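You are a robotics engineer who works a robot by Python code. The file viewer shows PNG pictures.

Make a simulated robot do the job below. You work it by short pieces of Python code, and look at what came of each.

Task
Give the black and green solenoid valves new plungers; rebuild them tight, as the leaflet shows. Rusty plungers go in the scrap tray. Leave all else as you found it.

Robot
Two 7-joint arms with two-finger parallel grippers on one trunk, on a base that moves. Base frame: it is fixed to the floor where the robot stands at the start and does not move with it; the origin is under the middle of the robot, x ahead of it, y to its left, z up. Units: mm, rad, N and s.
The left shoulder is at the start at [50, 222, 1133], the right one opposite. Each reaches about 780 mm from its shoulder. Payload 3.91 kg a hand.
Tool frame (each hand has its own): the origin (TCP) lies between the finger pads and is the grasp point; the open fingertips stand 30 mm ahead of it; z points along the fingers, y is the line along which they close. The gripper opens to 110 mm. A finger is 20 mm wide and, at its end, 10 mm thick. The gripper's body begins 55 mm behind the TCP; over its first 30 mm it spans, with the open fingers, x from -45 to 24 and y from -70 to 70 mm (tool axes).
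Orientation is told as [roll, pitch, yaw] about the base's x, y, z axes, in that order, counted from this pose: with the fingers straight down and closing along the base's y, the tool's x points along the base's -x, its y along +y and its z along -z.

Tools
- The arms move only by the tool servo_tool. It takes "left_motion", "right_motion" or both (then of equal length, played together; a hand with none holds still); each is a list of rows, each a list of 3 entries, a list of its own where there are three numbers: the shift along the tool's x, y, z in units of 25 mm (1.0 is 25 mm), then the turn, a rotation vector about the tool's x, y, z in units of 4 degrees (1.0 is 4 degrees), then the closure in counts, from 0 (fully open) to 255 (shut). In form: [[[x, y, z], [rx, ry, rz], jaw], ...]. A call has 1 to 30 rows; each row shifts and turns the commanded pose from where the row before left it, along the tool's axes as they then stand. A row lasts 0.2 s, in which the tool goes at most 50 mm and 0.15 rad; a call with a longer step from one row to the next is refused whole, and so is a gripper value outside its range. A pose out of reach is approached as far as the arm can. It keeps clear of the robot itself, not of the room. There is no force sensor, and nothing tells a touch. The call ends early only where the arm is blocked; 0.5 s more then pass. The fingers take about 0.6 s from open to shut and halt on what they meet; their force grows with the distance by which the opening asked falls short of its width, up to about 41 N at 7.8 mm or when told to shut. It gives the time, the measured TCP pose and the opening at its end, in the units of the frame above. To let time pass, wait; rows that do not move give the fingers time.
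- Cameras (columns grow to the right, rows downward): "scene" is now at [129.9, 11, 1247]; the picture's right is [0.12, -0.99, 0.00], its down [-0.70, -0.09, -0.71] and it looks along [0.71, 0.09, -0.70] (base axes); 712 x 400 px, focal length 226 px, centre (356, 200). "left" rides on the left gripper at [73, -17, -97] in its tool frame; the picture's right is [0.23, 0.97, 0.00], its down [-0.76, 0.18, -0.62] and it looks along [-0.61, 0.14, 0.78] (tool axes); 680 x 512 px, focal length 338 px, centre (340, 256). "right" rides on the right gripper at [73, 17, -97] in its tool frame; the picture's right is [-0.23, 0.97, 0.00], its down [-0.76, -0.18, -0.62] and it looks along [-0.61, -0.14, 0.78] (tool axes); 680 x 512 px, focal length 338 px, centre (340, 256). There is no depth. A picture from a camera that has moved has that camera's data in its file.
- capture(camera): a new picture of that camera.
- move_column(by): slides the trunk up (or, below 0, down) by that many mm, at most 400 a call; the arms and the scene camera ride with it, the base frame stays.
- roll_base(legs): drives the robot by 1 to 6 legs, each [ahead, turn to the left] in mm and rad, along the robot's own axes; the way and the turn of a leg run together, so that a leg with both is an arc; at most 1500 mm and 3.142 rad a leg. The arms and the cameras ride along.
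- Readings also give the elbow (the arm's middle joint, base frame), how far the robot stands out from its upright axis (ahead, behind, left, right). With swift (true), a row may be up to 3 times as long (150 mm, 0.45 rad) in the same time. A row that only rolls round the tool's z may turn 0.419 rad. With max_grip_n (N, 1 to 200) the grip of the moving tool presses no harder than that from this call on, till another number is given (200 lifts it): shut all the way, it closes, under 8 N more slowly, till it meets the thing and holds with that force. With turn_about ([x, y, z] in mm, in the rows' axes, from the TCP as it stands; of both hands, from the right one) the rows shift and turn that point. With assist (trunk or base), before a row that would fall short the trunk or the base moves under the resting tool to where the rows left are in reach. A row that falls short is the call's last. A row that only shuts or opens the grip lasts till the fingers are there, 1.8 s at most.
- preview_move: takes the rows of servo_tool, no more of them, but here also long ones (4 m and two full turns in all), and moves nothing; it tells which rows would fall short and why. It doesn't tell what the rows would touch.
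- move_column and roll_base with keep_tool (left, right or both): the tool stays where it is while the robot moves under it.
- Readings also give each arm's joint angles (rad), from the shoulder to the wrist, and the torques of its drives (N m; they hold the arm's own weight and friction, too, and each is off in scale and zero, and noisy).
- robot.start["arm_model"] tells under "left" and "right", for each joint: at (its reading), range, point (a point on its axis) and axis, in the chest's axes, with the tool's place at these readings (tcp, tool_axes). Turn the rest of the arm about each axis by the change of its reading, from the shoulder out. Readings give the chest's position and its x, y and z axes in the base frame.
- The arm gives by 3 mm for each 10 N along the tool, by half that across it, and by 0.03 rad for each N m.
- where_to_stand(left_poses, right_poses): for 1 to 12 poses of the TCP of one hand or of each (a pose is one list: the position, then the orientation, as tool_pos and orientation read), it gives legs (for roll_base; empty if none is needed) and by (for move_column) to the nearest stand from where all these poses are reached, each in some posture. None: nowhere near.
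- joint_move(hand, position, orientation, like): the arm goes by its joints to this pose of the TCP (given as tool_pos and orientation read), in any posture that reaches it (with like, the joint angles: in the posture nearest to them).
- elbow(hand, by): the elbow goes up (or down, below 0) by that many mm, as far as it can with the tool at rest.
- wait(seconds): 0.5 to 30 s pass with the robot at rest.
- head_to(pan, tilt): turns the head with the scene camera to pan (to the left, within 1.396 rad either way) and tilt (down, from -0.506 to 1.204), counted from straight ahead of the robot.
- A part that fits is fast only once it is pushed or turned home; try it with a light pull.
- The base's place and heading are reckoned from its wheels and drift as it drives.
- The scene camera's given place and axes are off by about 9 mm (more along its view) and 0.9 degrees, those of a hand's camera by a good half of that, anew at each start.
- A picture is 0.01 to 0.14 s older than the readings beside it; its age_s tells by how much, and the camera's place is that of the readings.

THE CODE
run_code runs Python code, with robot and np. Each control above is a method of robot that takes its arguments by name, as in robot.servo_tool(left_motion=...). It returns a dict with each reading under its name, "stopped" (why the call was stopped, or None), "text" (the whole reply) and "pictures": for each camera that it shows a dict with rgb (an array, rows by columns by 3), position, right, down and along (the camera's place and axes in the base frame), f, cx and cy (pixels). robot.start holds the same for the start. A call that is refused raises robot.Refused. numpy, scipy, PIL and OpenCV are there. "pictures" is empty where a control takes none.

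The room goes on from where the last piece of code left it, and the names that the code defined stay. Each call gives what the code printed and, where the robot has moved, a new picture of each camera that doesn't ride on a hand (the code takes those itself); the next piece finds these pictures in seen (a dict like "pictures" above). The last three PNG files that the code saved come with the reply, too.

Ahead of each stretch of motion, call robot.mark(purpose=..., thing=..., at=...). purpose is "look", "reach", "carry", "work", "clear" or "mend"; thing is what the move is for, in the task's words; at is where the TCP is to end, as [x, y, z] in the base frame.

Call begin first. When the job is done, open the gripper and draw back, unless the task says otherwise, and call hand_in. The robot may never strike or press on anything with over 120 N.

Request:
begin()

```text
The code runs in /workdir/runs/start0.
time: 0.0
left_tool_pos: [440.6, 248.6, 1162.4]
left_orientation: [0.0, 0.0, -0.001]
left_opening: 110.1
left_joint angles: [2.227, 0.801, -1.78, 1.532, 2.016, -1.855, 0.747]
left_joint torques: [12.04, -1.9, 6.17, -3.26, -0.08, 0.01, 0.0]
left_elbow: [228.1, 422.1, 1265.6]
right_tool_pos: [306.3, -149.8, 1182.1]
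right_orientation: [0.0, -0.001, -0.001]
right_opening: 110.1
right_joint angles: [2.004, 0.714, -1.189, 1.967, -0.956, 2.011, -1.681]
right_joint torques: [9.92, -1.47, 3.21, -2.86, -0.04, -0.03, -0.02]
right_elbow: [261.6, -404.8, 1239.7]
trunk travel left (down, up): [-375.0, 107.0]
robot x, y, heading: [-2.1, 0.1, -0.007]
stands out: [489.0, 293.0, 490.0, 470.0]
chest position: [0.6, 0.5, 1132.4]
chest axes: [[1.0, 0.0, 0.0], [0.0, 1.0, 0.0], [0.0, 0.0, 1.0]]
head pan, tilt: [0.122, 0.78]
at 0 s; pictures: scene
```

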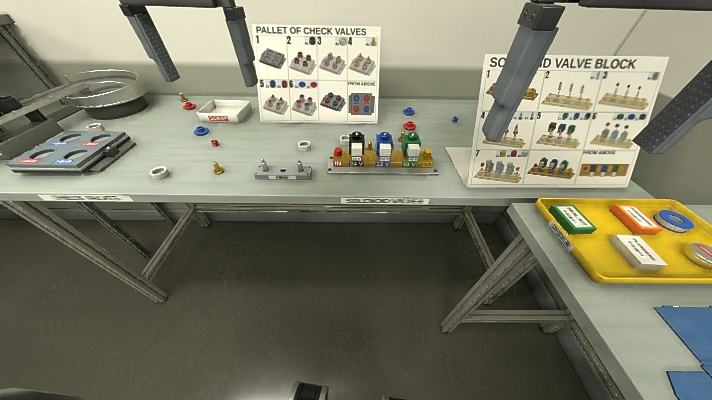

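```python
from PIL import Image
import json
print(robot.start.keys())
print(robot.start['arm_model'])
P={}
for c in ['scene','left','right']:
    r=robot.capture(camera=c)
    p=r['pictures'][c]
    P[c]=p
    print(c,{k:v for k,v in p.items() if k!='rgb'})
    im=Image.fromarray(p['rgb'])
    im.resize((im.width*2,im.height*2),Image.LANCZOS).save(f'{c}0.png')
print(r['text'])
```

```text
dict_keys(['stopped', 'text', 'time', 'left_tool_pos', 'left_orientation', 'left_opening', 'left_joint angles', 'left_joint torques', 'left_elbow', 'right_tool_pos', 'right_orientation', 'right_opening', 'right_joint angles', 'right_joint torques', 'right_elbow', 'trunk travel left (down, up)', 'robot x, y, heading', 'stands out', 'chest position', 'chest axes', 'head pan, tilt', 'pictures', 'arm_model'])
{'left': {'at': [2.22652, 0.80111, -1.78006, 1.5324, 2.01655, -1.85459, 0.74752], 'range': [[-1.15192, 2.96706], [-0.40143, 2.56563], [-2.56563, 2.56563], [0.03491, 2.51327], [-2.86234, 2.86234], [-2.00713, 2.00713], [-3.00197, 3.00197]], 'point': [[50.0, 157.8, 0.0], [50.0, 222.2, 0.0], [99.2, 286.4, 37.9], [227.8, 422.3, 131.6], [303.2, 377.1, 165.6], [441.1, 249.2, 220.4], [441.1, 249.2, 165.4]], 'axis': [[0.0, -1.0, 0.0], [-0.6097, 0.0, 0.7926], [-0.5516, -0.7181, -0.4243], [0.4782, 0.1445, -0.8663], [-0.7041, 0.6527, -0.2798], [-0.6798, -0.7334, 0.0], [0.0001, -0.0001, 1.0]], 'slides': [False, False, False, False, False, False, False], 'tcp': [441.1, 249.3, 30.4], 'tool_axes': [[-1.0, 0.0, 0.0001], [0.0, 1.0, 0.0001], [-0.0001, 0.0001, -1.0]]}, 'right': {'at': [2.00434, 0.71297, -1.18839, 1.96681, -0.95679, 2.00992, -1.68093], 'range': [[-1.15192, 2.96706], [-0.40143, 2.56563], [-2.56563, 2.56563], [0.03491, 2.51327], [-2.86234, 2.86234], [-2.00713, 2.00713], [-3.00197, 3.00197]],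 'point': [[50.0, -157.8, 0.0], [50.0, -222.2, 0.0], [111.3, -280.6, 28.4], [262.2, -402.9, 106.4], [287.0, -326.6, 156.0], [306.3, -150.4, 239.3], [306.3, -150.4, 184.3]], 'axis': [[0.0, -1.0, 0.0], [0.42, 0.0, -0.9075], [0.6864, -0.6541, 0.3177], [-0.6112, -0.2822, 0.7395], [0.0988, 0.8998, 0.425], [-0.994, 0.1094, -0.0006], [0.0006, -0.0003, -1.0]], 'slides': [False, False, False, False, False, False, False], 'tcp': [306.4, -150.4, 49.3], 'tool_axes': [[-1.0, -0.0004, -0.0006], [-0.0004, 1.0, -0.0003], [0.0006, -0.0003, -1.0]]}}
scene {'position': array([ 129.9,   11. , 1247. ]), 'right': array([ 0.1216, -0.9926,  0.    ]), 'down': array([-0.6985, -0.0856, -0.7105]), 'along': array([ 0.7052,  0.0864, -0.7037]), 'f': 226.5, 'cx': 356.0, 'cy': 200.0, 'age_s': 0.052}
left {'position': array([ 368. ,  232.3, 1260.7]), 'right': array([-2.293e-01,  9.733e-01, -4.000e-04]), 'down': array([0.7615, 0.1796, 0.6229]), 'along': array([ 0.6063,  0.1425, -0.7824]), 'f': 337.8, 'cx': 340.0, 'cy': 256.0, 'age_s': 0.05}
right {'position': array([ 235.2, -132. , 1279.7]), 'right': array([ 0.2262,  0.974 , -0.0012]), 'down': array([ 0.7606, -0.1758,  0.625 ]), 'along': array([ 0.6086, -0.1422, -0.7807]), 'f': 337.8, 'cx': 340.0, 'cy': 256.0, 'age_s': 0.016}
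taken
at 0 s; pictures: scene0.png, left0.png, right0.png
```

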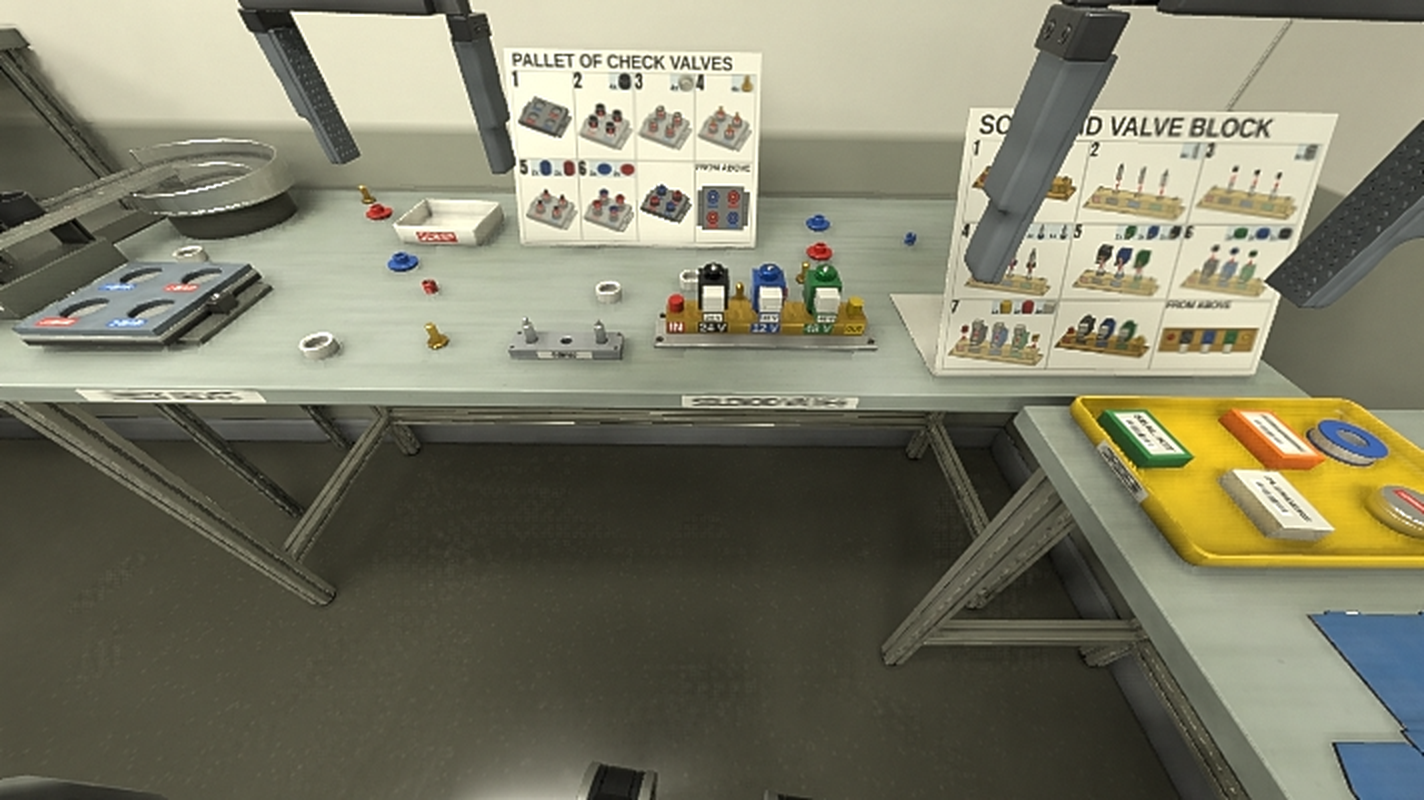

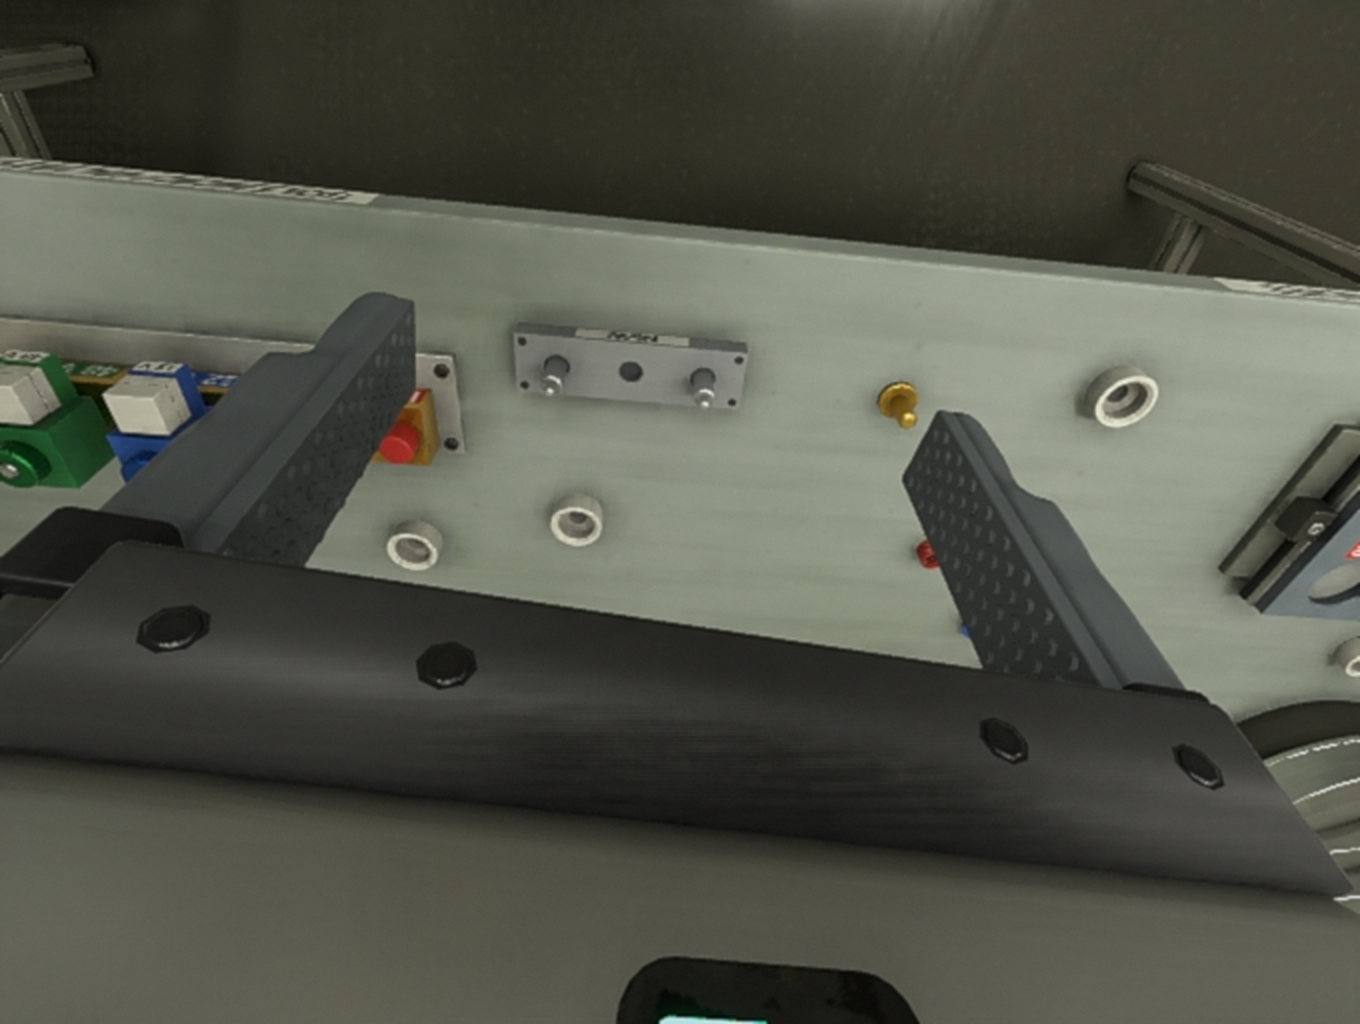

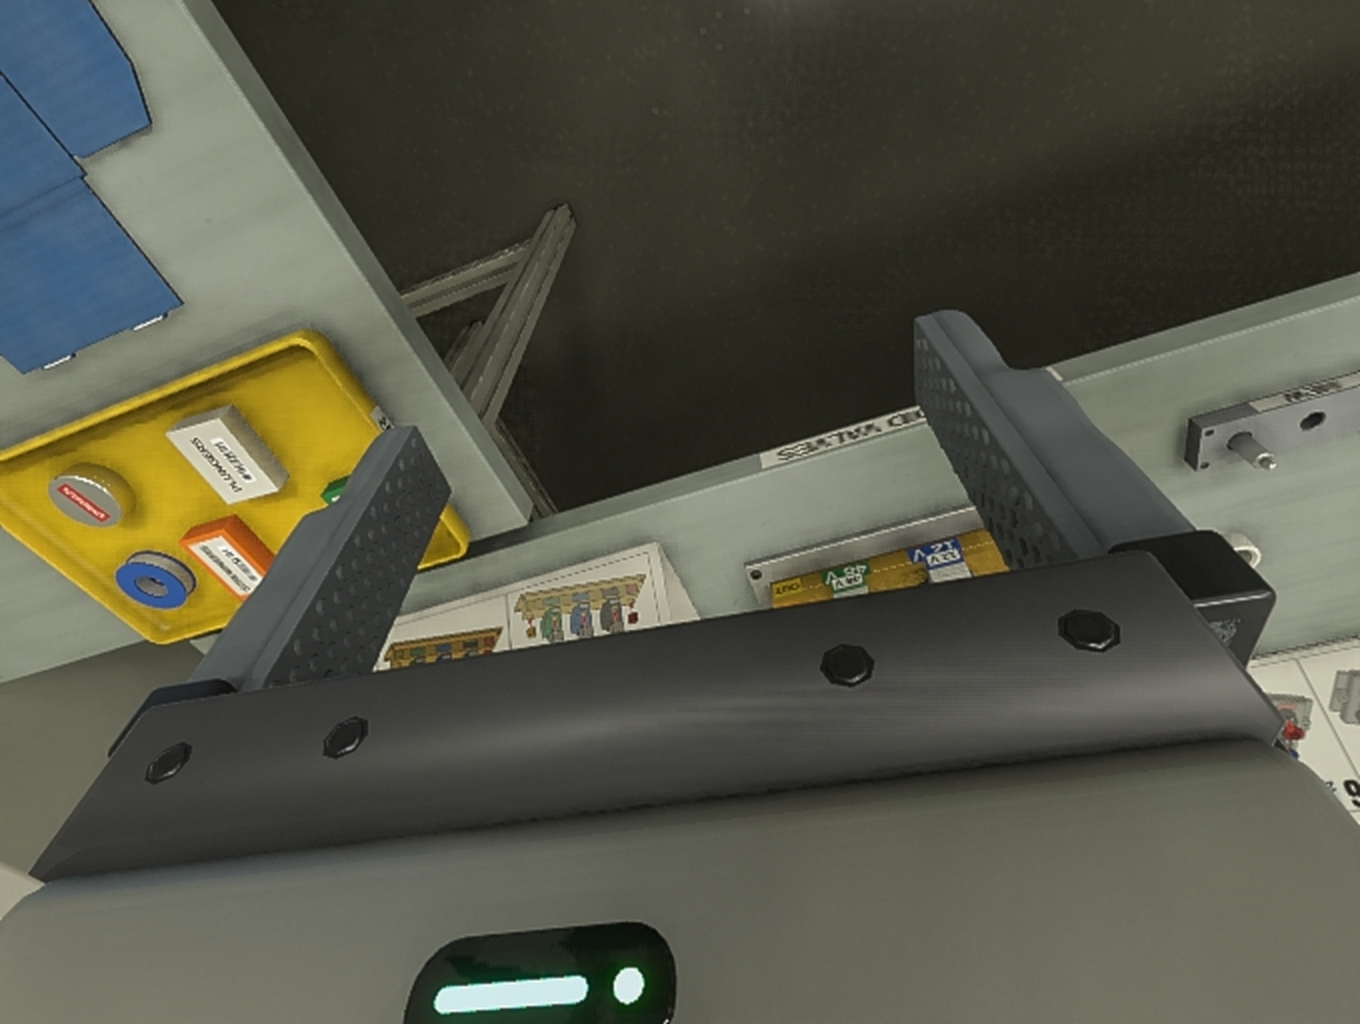

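```python
import cv2
def crop(p,x0,y0,x1,y1,s,name,rot=False):
    a=p['rgb'] if isinstance(p,dict) else p
    im=Image.fromarray(np.clip(a,0,255).astype(np.uint8)).crop((x0,y0,x1,y1))
    im=im.resize((im.width*s,im.height*s),Image.BICUBIC)
    if rot: im=im.rotate(180)
    im.save(name)
def cap(c,n=1):
    ps=[robot.capture(camera=c)['pictures'][c] for i in range(n)]
    p=dict(ps[-1]); p['rgb']=np.mean([q['rgb'].astype(float) for q in ps],0)
    return p
S0=cap('scene',6)
crop(S0,440,45,680,200,6,'a.png')
crop(S0,240,110,450,190,7,'b.png')
```

```text
at 0 s; pictures: a.png, b.png
```

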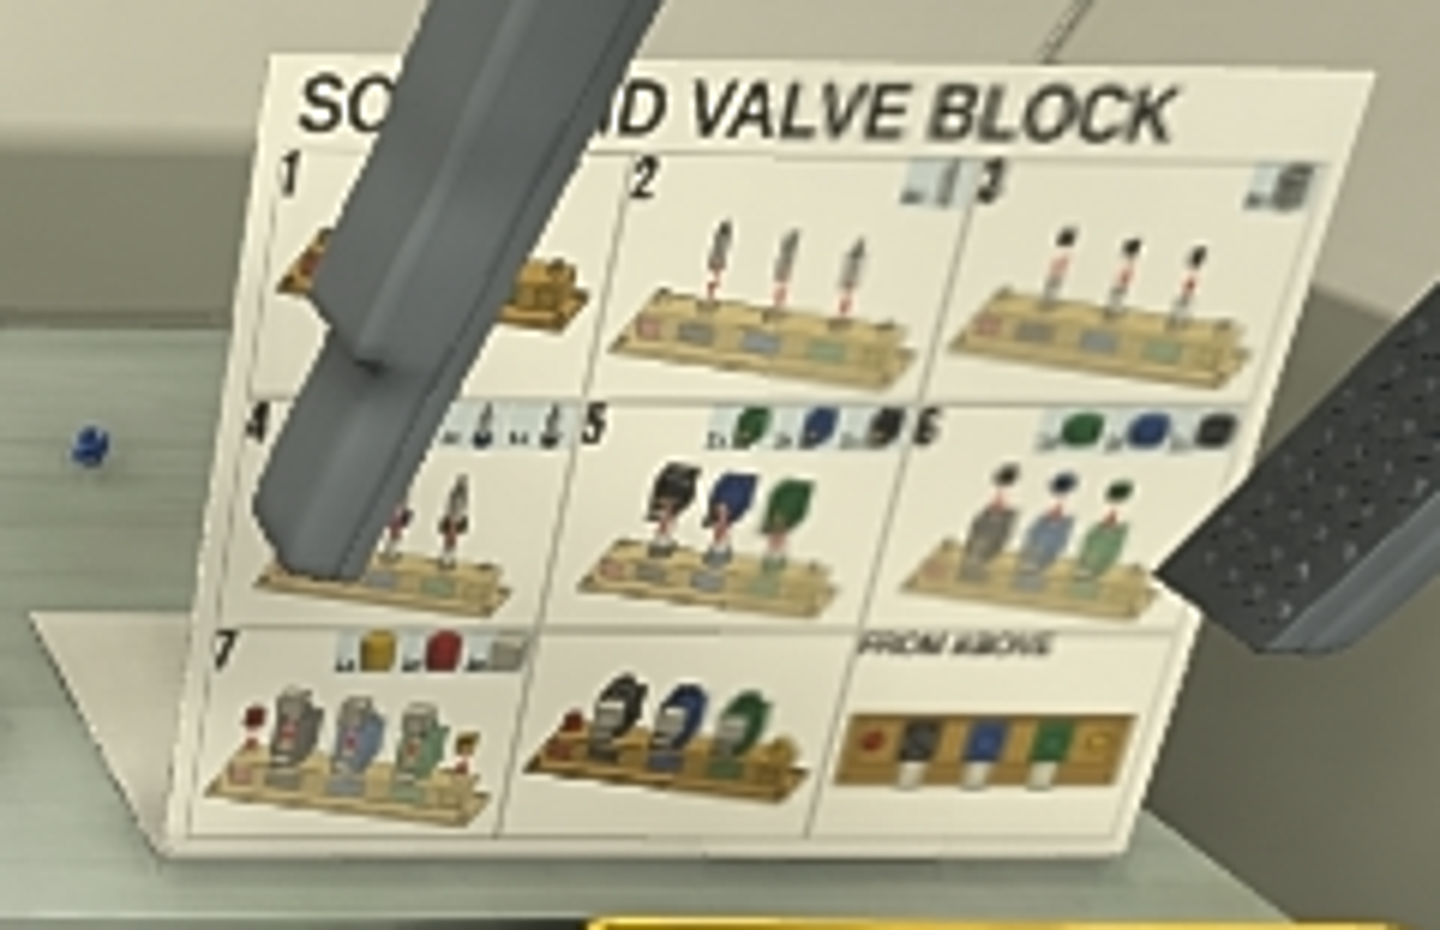

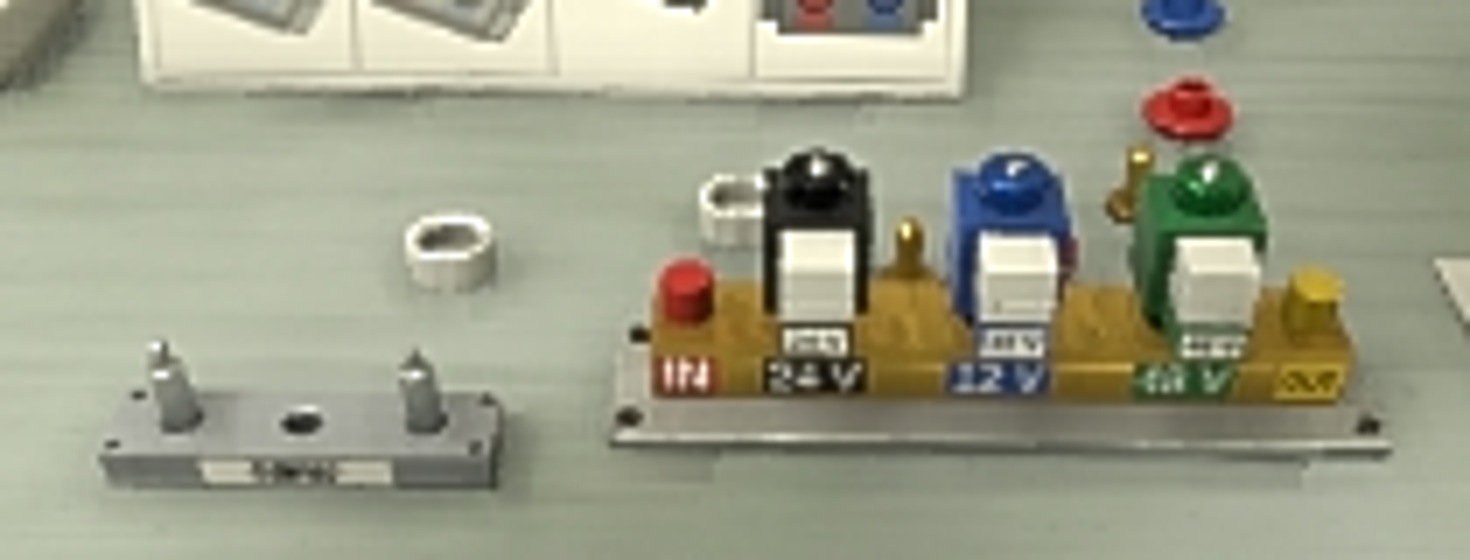

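```python
from scipy.spatial.transform import Rotation as Rot
np.set_printoptions(precision=2,suppress=True,linewidth=160)
def ray(p,u,v):
    d=np.array(p['along'])+np.array(p['right'])*(u-p['cx'])/p['f']+np.array(p['down'])*(v-p['cy'])/p['f']
    return np.array(p['position'],float),d/np.linalg.norm(d)
def tri(*obs):
    A=np.zeros((3,3));b=np.zeros(3);rs=[]
    for p,u,v in obs:
        o,d=ray(p,u,v);M=np.eye(3)-np.outer(d,d);A+=M;b+=M@o;rs.append((o,M))
    x=np.linalg.solve(A,b)
    return x,[round(float(np.linalg.norm(M@(x-o))),1) for o,M in rs]
def onz(p,u,v,z):
    o,d=ray(p,u,v);return o+d*(z-o[2])/d[2]
def proj(p,X):
    d=np.array(X,float)-p['position'];z=d@p['along']
    return np.array([p['cx']+p['f']*(d@p['right'])/z,p['cy']+p['f']*(d@p['down'])/z])
L0=cap('left',6);R0=cap('right',6)
print('hole',tri((S0,283,170.2),(L0,315.5,185.5),(R0,656,209.5)))
print('hole LR',tri((L0,315.5,185.5),(R0,656,209.5)))
print('red cap',tri((S0,338,149.5),(L0,199,223)))
print('green nut',tri((S0,412.7,134.5),(L0,4,234)))
print('plunger R tip',tri((S0,299.3,160.5),(L0,274.5,196),(R0,636,232.5)))
print('plunger L tip',tri((S0,262.7,159.5),(L0,352.5,201.5)))
print('plate screw',tri((S0,329.8,169.5),(L0,221,185.5)))
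print('plate screw R',tri((S0,435.5,170.7),(R0,377.7,287.5)))
crop(L0,0,140,260,300,5,'a.png',True)
crop(L0,240,140,400,290,7,'b.png',True)
```

```text
hole (array([565.8 , 245.27, 883.86]), [12.7, 5.6, 11.6])
hole LR (array([572.57, 246.22, 865.56]), [3.4, 3.4])
red cap (array([616.7 , 119.29, 931.6 ]), [3.9, 3.9])
green nut (array([645.56, -63.93, 971.52]), [1.5, 1.5])
plunger R tip (array([573.38, 200.76, 914.09]), [10.6, 4.7, 9.3])
plunger L tip (array([542.91, 284.67, 939.65]), [2.9, 2.9])
plate screw (array([581.57, 135.21, 895.14]), [2.3, 2.3])
plate screw R (array([ 665.16, -156.39,  848.34]), [8.7, 8.7])
at 0 s; pictures: a.png, b.png
```

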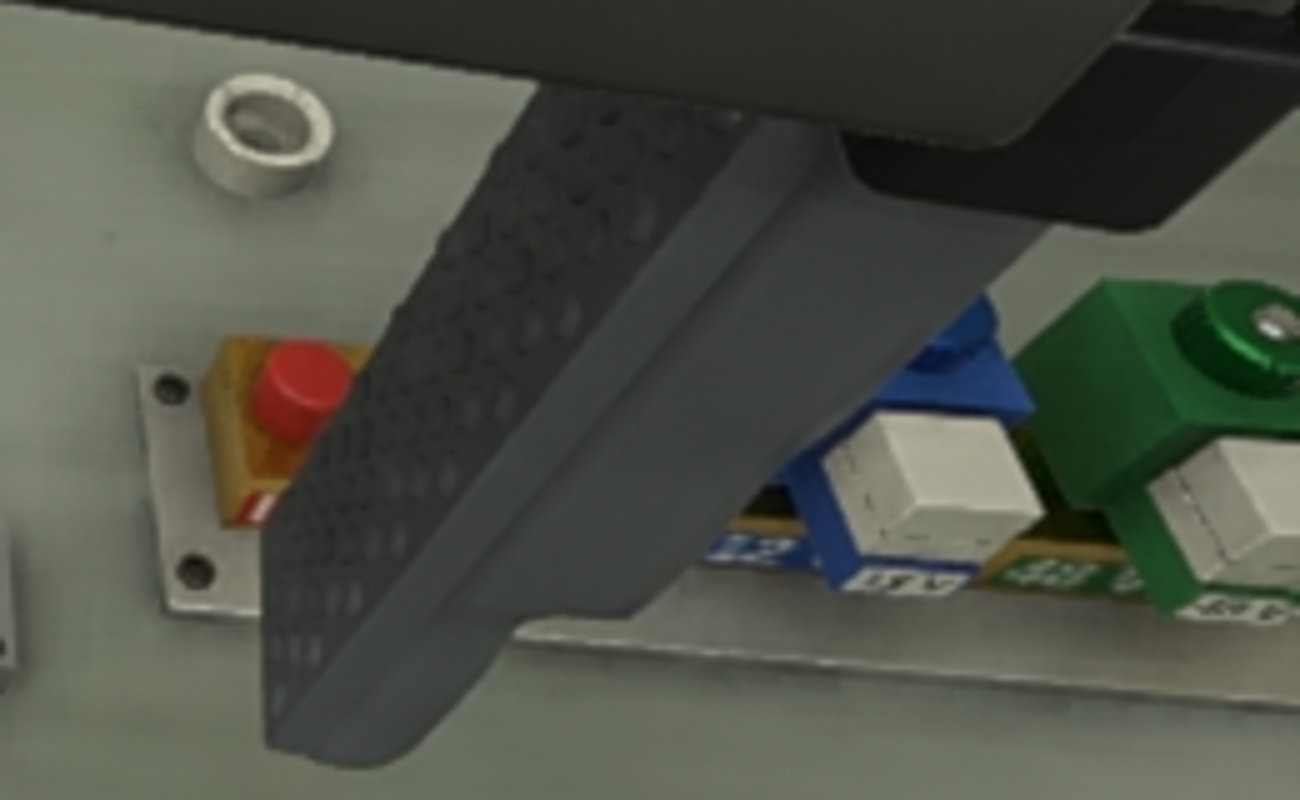

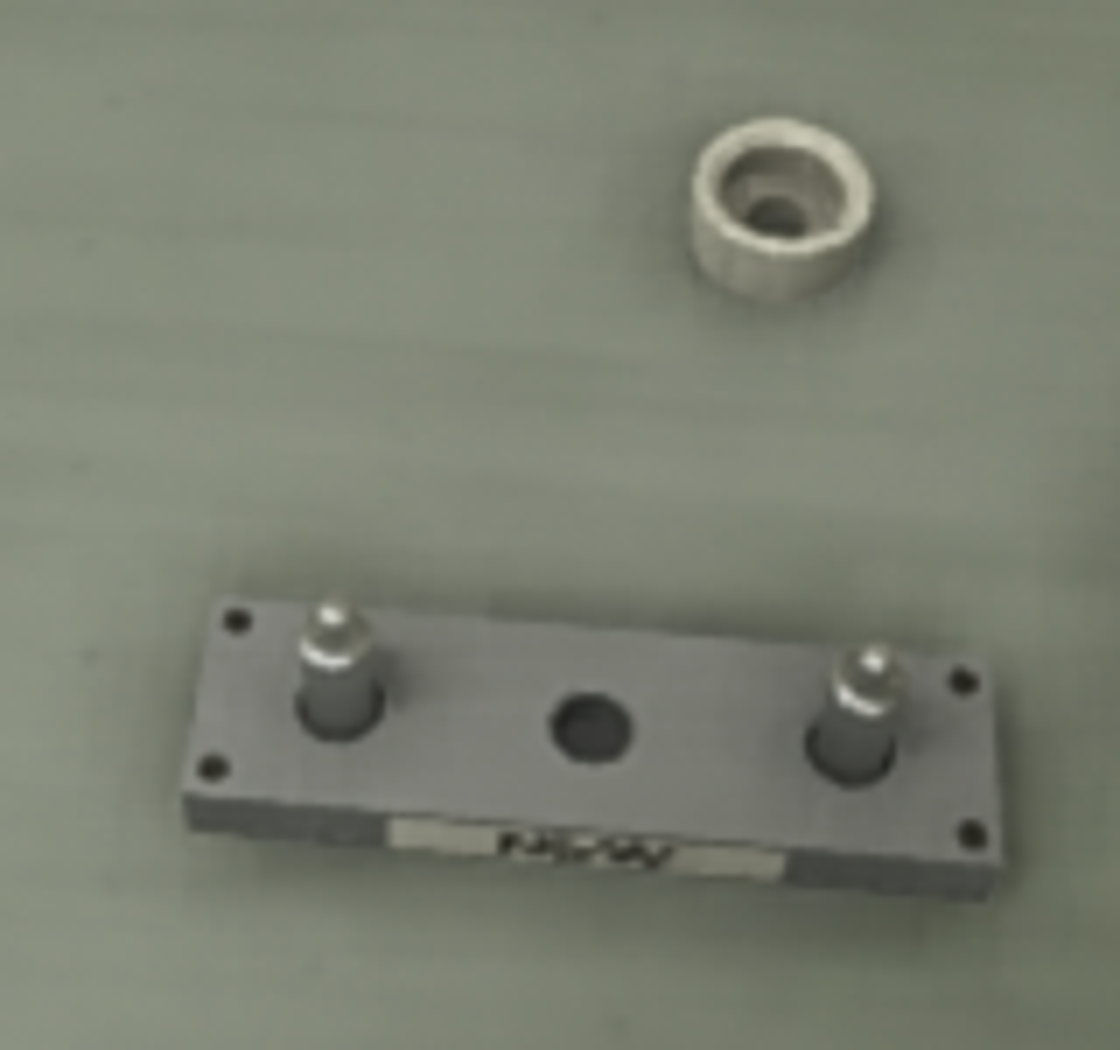

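```python
for zt in [850,860]:
    print('zt',zt)
    for n,(p,u,v) in dict(edgeL1=(L0,200,98),edgeL2=(L0,600,138),edgeR1=(R0,270,259),edgeR2=(R0,670,139),sideCorner=(R0,265,260),sideE=(R0,110,10),leg=(R0,282,103),
                      s_edge1=(S0,100,193),s_edge2=(S0,480,198),s_side=(S0,508,205),s_side2=(S0,650,400),leafL=(S0,467,187),leafR=(S0,627,187),leafback=(S0,445,147),
                      scrap1=(S0,198,122),scrap2=(S0,241,123),scrap3=(S0,250,111),leaf2a=(S0,260,122),leaf2b=(S0,378,123),ring1=(S0,304,149),ring2=(S0,346,143),ring1L=(L0,288,256),
                      pl1=(S0,327,174),pl2=(S0,438,175),pl1L=(L0,227,177),pl2R=(R0,372,281),brass=(S0,218,171),brassL=(L0,449,199)).items():
        print(n,onz(p,u,v,zt))
print(onz(R0,282,103,0),onz(S0,443,332,0),onz(S0,165,302,0))
print(robot.where_to_stand(left_poses=[[620,60,900,0,0,0],[570,290,900,0,0,0],[750,450,920,0,0,0],[640,-60,900,0,0,0]],right_poses=[[640,-60,900,0,0,0],[620,60,900,0,0,0]])['text'])
```

```text
zt 850
edgeL1 [500.04 100.36 850.  ]
edgeL2 [435.25 572.63 850.  ]
edgeR1 [ 550.44 -323.64  850.  ]
edgeR2 [478.87 242.54 850.  ]
sideCorner [ 550.59 -332.41  850.  ]
sideE [ 200.65 -367.67  850.  ]
leg [ 326.21 -224.85  850.  ]
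s_edge1 [473.1  716.16 850.  ]
s_edge2 [ 572.73 -248.72  850.  ]
s_side [ 555.6  -309.97  850.  ]
s_side2 [ 203.35 -370.05  850.  ]
leafL [ 611.92 -225.63  850.  ]
leafR [ 663.36 -645.54  850.  ]
leafback [ 806.85 -198.49  850.  ]
scrap1 [874.49 710.07 850.  ]
scrap2 [886.62 543.13 850.  ]
scrap3 [992.84 557.67 850.  ]
leaf2a [903.28 475.08 850.  ]
leaf2b [949.8  27.4 850. ]
ring1 [739.26 254.55 850.  ]
ring2 [792.16 125.79 850.  ]
ring1L [704.82 228.45 850.  ]
pl1 [621.13 153.5  850.  ]
pl2 [ 654.54 -156.3   850.  ]
pl1L [591.47 132.68 850.  ]
pl2R [ 636.68 -168.82  850.  ]
brass [596.75 465.92 850.  ]
brassL [554.84 429.52 850.  ]
zt 860
edgeL1 [496.82 103.58 860.  ]
edgeL2 [433.62 564.34 860.  ]
edgeR1 [ 543.1  -319.18  860.  ]
edgeR2 [473.2  233.83 860.  ]
sideCorner [ 543.25 -327.74  860.  ]
sideE [ 201.45 -362.18  860.  ]
leg [ 324.09 -222.69  860.  ]
s_edge1 [464.45 698.4  860.  ]
s_edge2 [ 561.58 -242.17  860.  ]
s_side [ 544.87 -301.88  860.  ]
s_side2 [ 201.5  -360.45  860.  ]
leafL [ 599.77 -219.67  860.  ]
leafR [ 649.92 -629.    860.  ]
leafback [ 789.79 -193.21  860.  ]
scrap1 [855.73 692.46 860.  ]
scrap2 [867.56 529.72 860.  ]
scrap3 [971.1 543.9 860. ]
leaf2a [883.8  463.39 860.  ]
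leaf2b [929.14  26.98 860.  ]
ring1 [723.91 248.41 860.  ]
ring2 [775.48 122.89 860.  ]
ring1L [696.62 228.55 860.  ]
pl1 [608.76 149.91 860.  ]
pl2 [ 641.33 -152.09  860.  ]
pl1L [586.03 135.1  860.  ]
pl2R [ 627.34 -167.96  860.  ]
brass [585.   454.46 860.  ]
brassL [550.29 424.72 860.  ]
[ 506.24 -408.51    0.  ] [ 514.6  -373.61    0.  ] [ 480.86 1088.94    0.  ]
legs: [[300.0, 0.0]]
by: 0.0
at 0 s; pictures: scene
```

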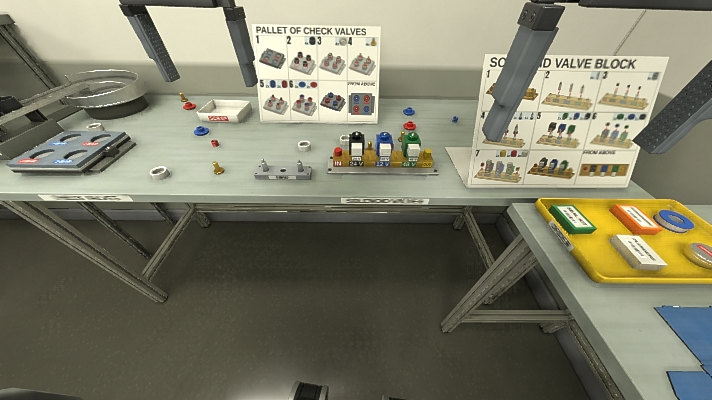

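```python
crop(S0,260,350,460,400,6,'a.png')
crop(S0,160,80,280,150,10,'b.png')
for z in [0,200,300,600,860]:
    print(z,onz(S0,310,383,z),onz(S0,395,397,z))
import inspect
print([m for m in dir(robot) if not m.startswith('_')])
```

```text
0 [243.26 224.56   0.  ] [ 241.81 -138.98    0.  ]
200 [225.08 190.31 200.  ] [ 223.86 -114.93  200.  ]
300 [215.99 173.18 300.  ] [ 214.89 -102.9   300.  ]
600 [188.72 121.81 600.  ] [187.96 -66.82 600.  ]
860 [165.08  77.28 860.  ] [164.63 -35.55 860.  ]
['Refused', 'start']
at 0 s; pictures: a.png, b.png
```

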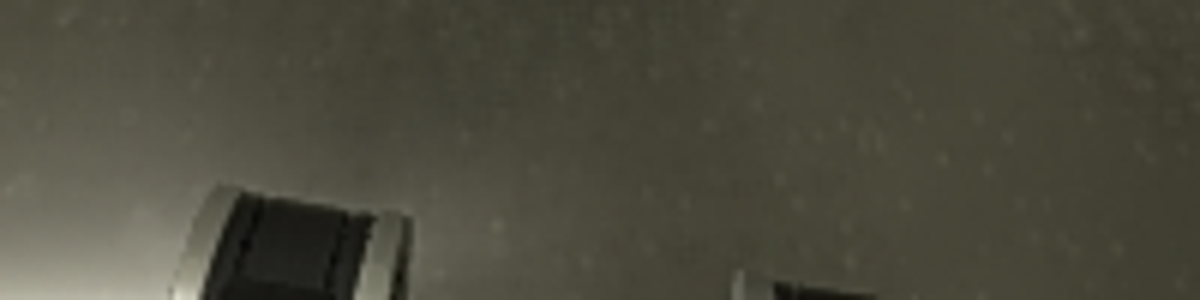

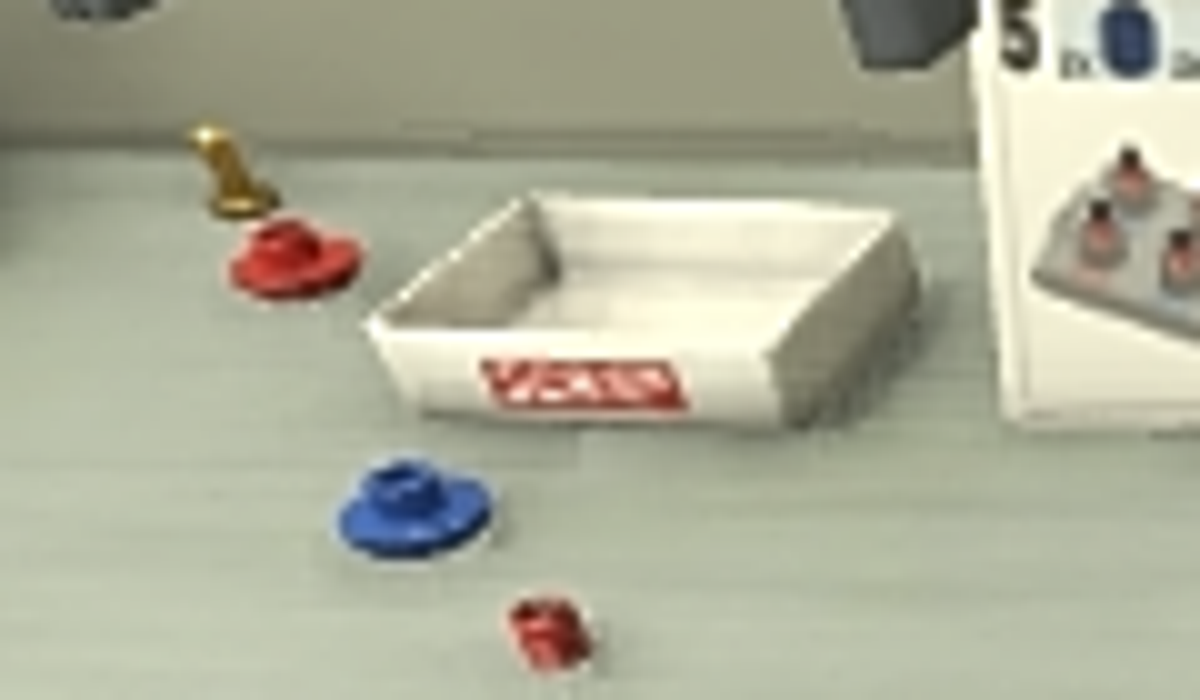

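```python
robot.mark(purpose="reach",thing="solenoid valve block",at=[685,320,1162])
r=robot.roll_base(legs=[[280,0.131]])
print(r['text'])
S1=cap('scene',4);L1=cap('left',4);R1=cap('right',4)
crop(S1,0,0,712,400,2,'a.png')
crop(L1,0,0,680,512,2,'b.png',True)
crop(R1,0,0,680,512,2,'c.png',True)
```

```text
time: 2.3
left_tool_pos: [687.7, 323.2, 1162.2]
left_orientation: [0.0, -0.002, 0.132]
left_opening: 110.1
left_joint angles: [2.227, 0.801, -1.78, 1.532, 2.016, -1.855, 0.747]
left_joint torques: [11.84, -1.75, 5.69, -3.28, -0.09, -0.04, -0.01]
left_elbow: [451.1, 467.0, 1265.7]
right_tool_pos: [606.9, -90.7, 1181.3]
right_orientation: [0.001, -0.001, 0.134]
right_opening: 110.1
right_joint angles: [2.004, 0.712, -1.189, 1.967, -0.956, 2.011, -1.681]
right_joint torques: [10.25, -1.15, 3.16, -3.03, -0.04, -0.02, -0.02]
right_elbow: [595.4, -343.7, 1236.3]
trunk travel left (down, up): [-375.0, 107.0]
robot x, y, heading: [282.2, 18.6, 0.13]
stands out: [489.0, 293.0, 490.0, 470.0]
chest position: [282.3, 18.5, 1132.4]
chest axes: [[0.9912, 0.132, -0.0002], [-0.132, 0.9912, -0.0001], [0.0002, 0.0001, 1.0]]
head pan, tilt: [0.122, 0.78]
at 2 s; pictures: scene, a.png, b.png, c.png
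```

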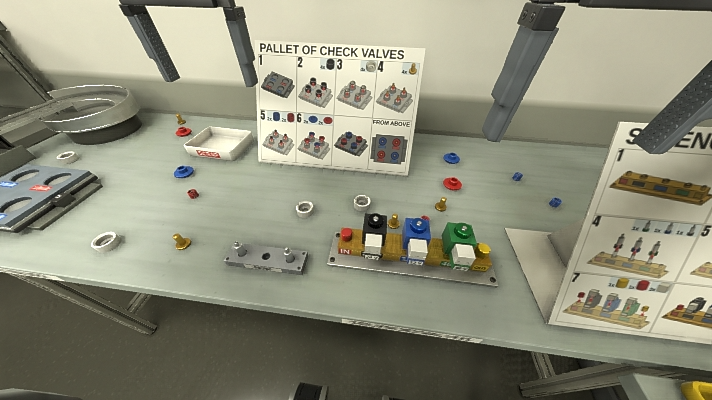

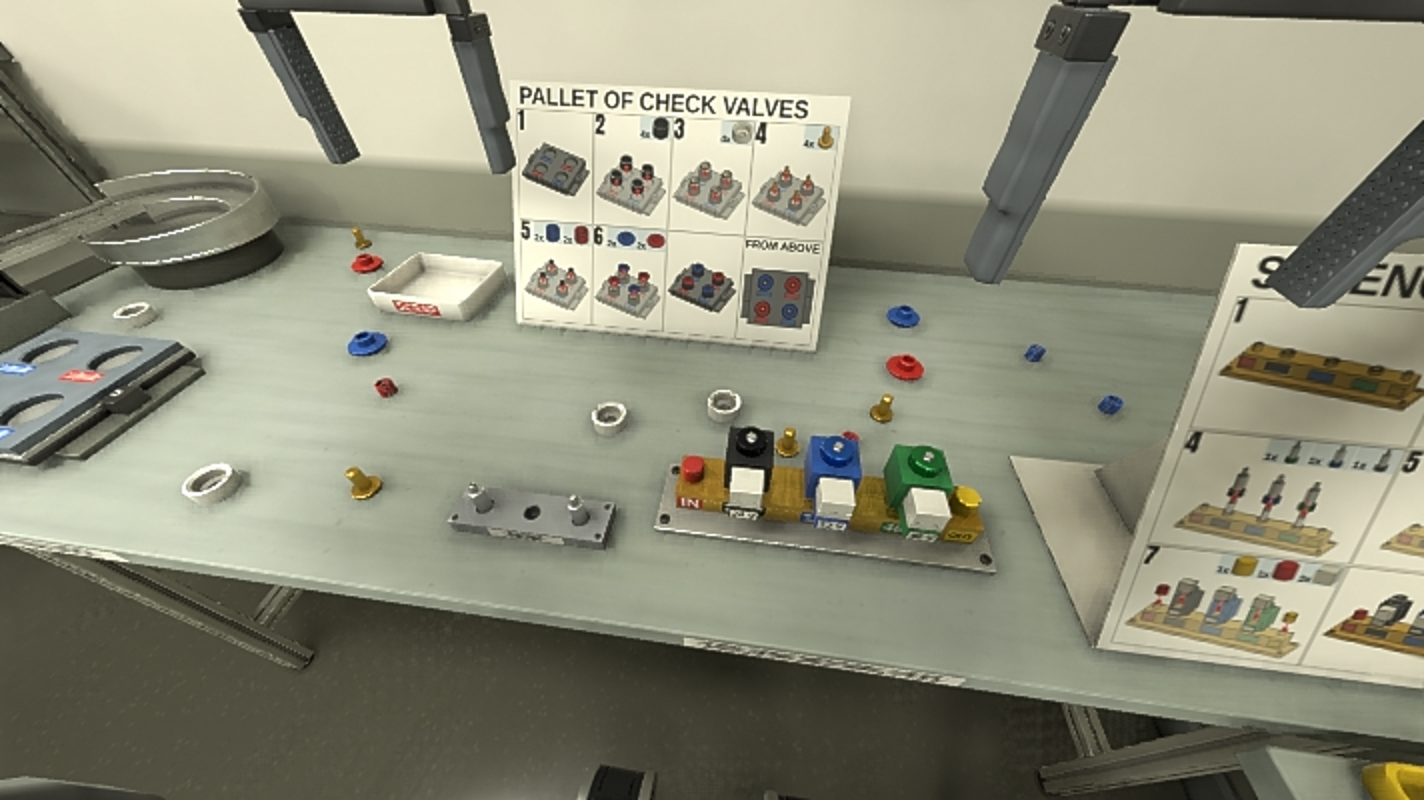

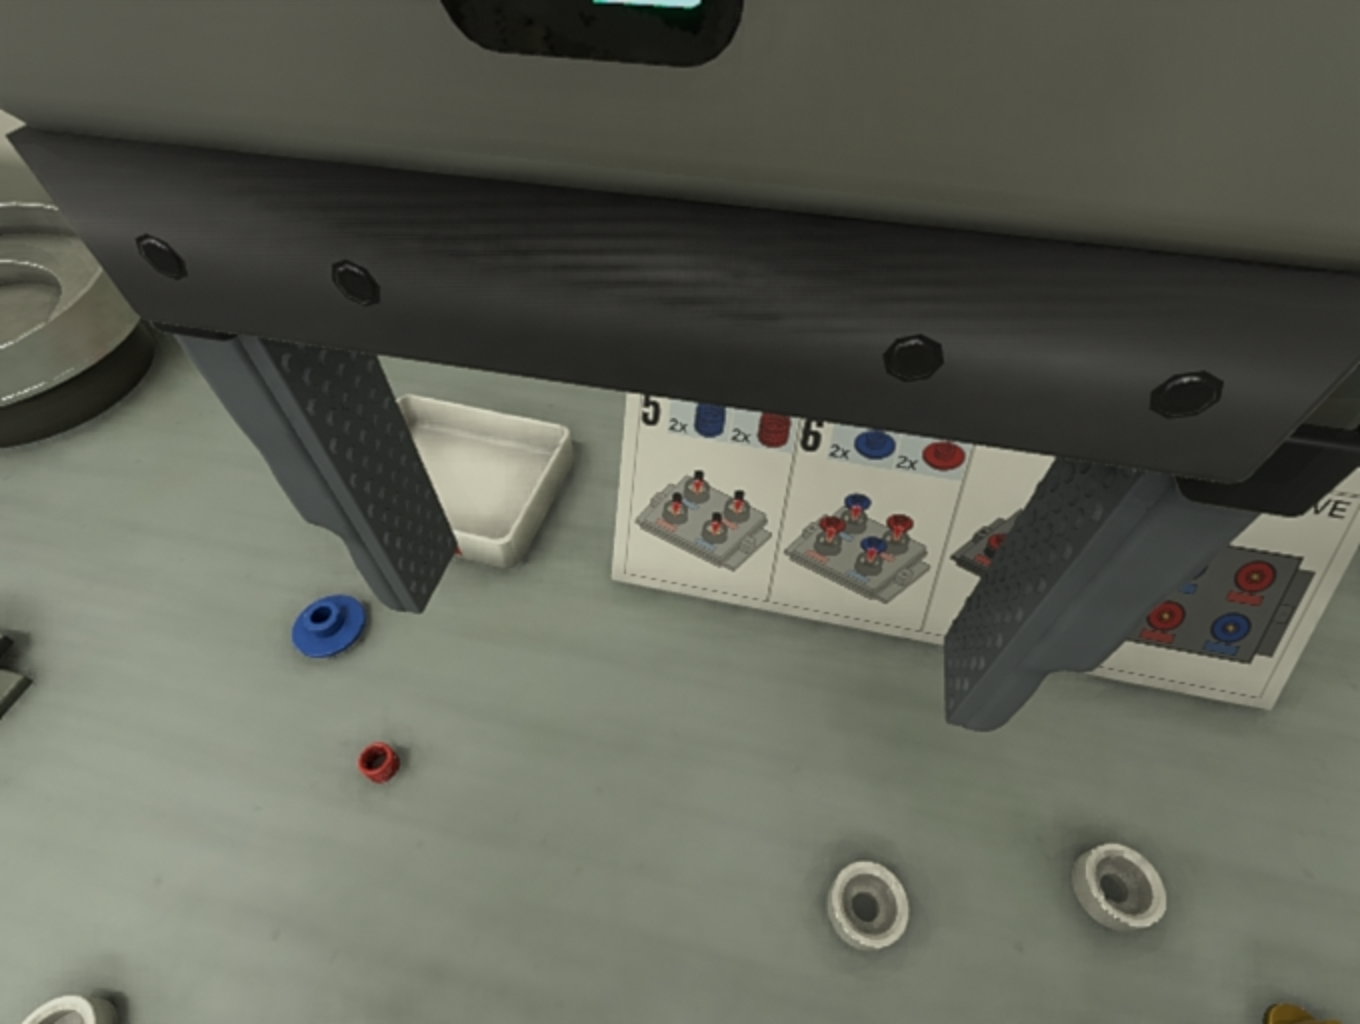

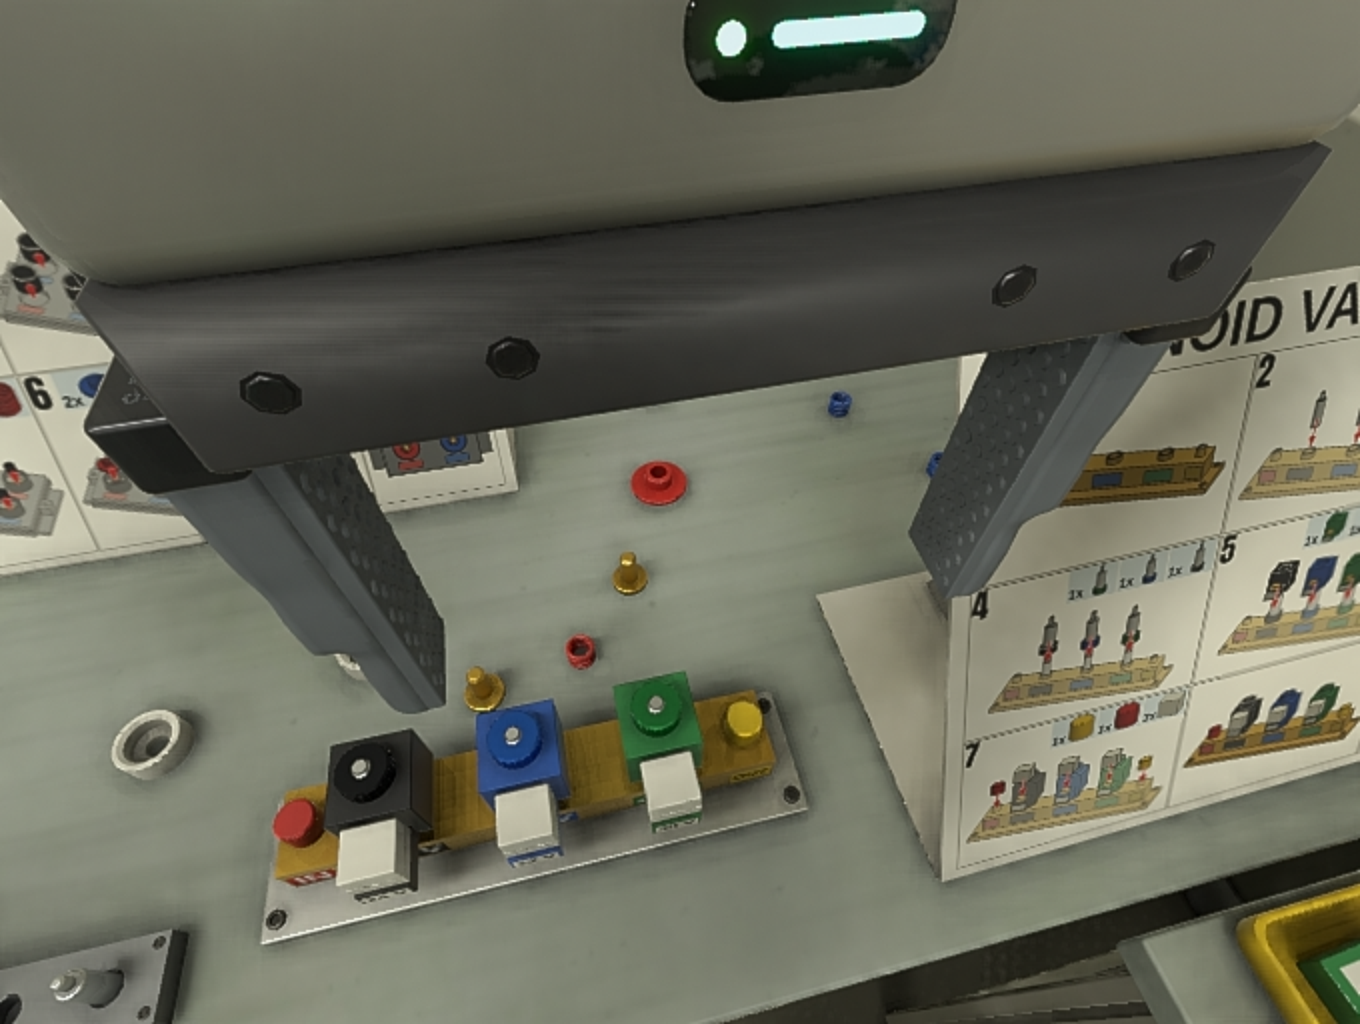

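```python
S1=cap('scene',12);L1=cap('left',8);R1=cap('right',12)
crop(S1,545,140,712,345,7,'a.png')
crop(R1,0,60,220,340,5,'b.png',True)
crop(R1,260,30,560,190,5,'c.png',True)
```

```text
at 2 s; pictures: a.png, b.png, c.png
```

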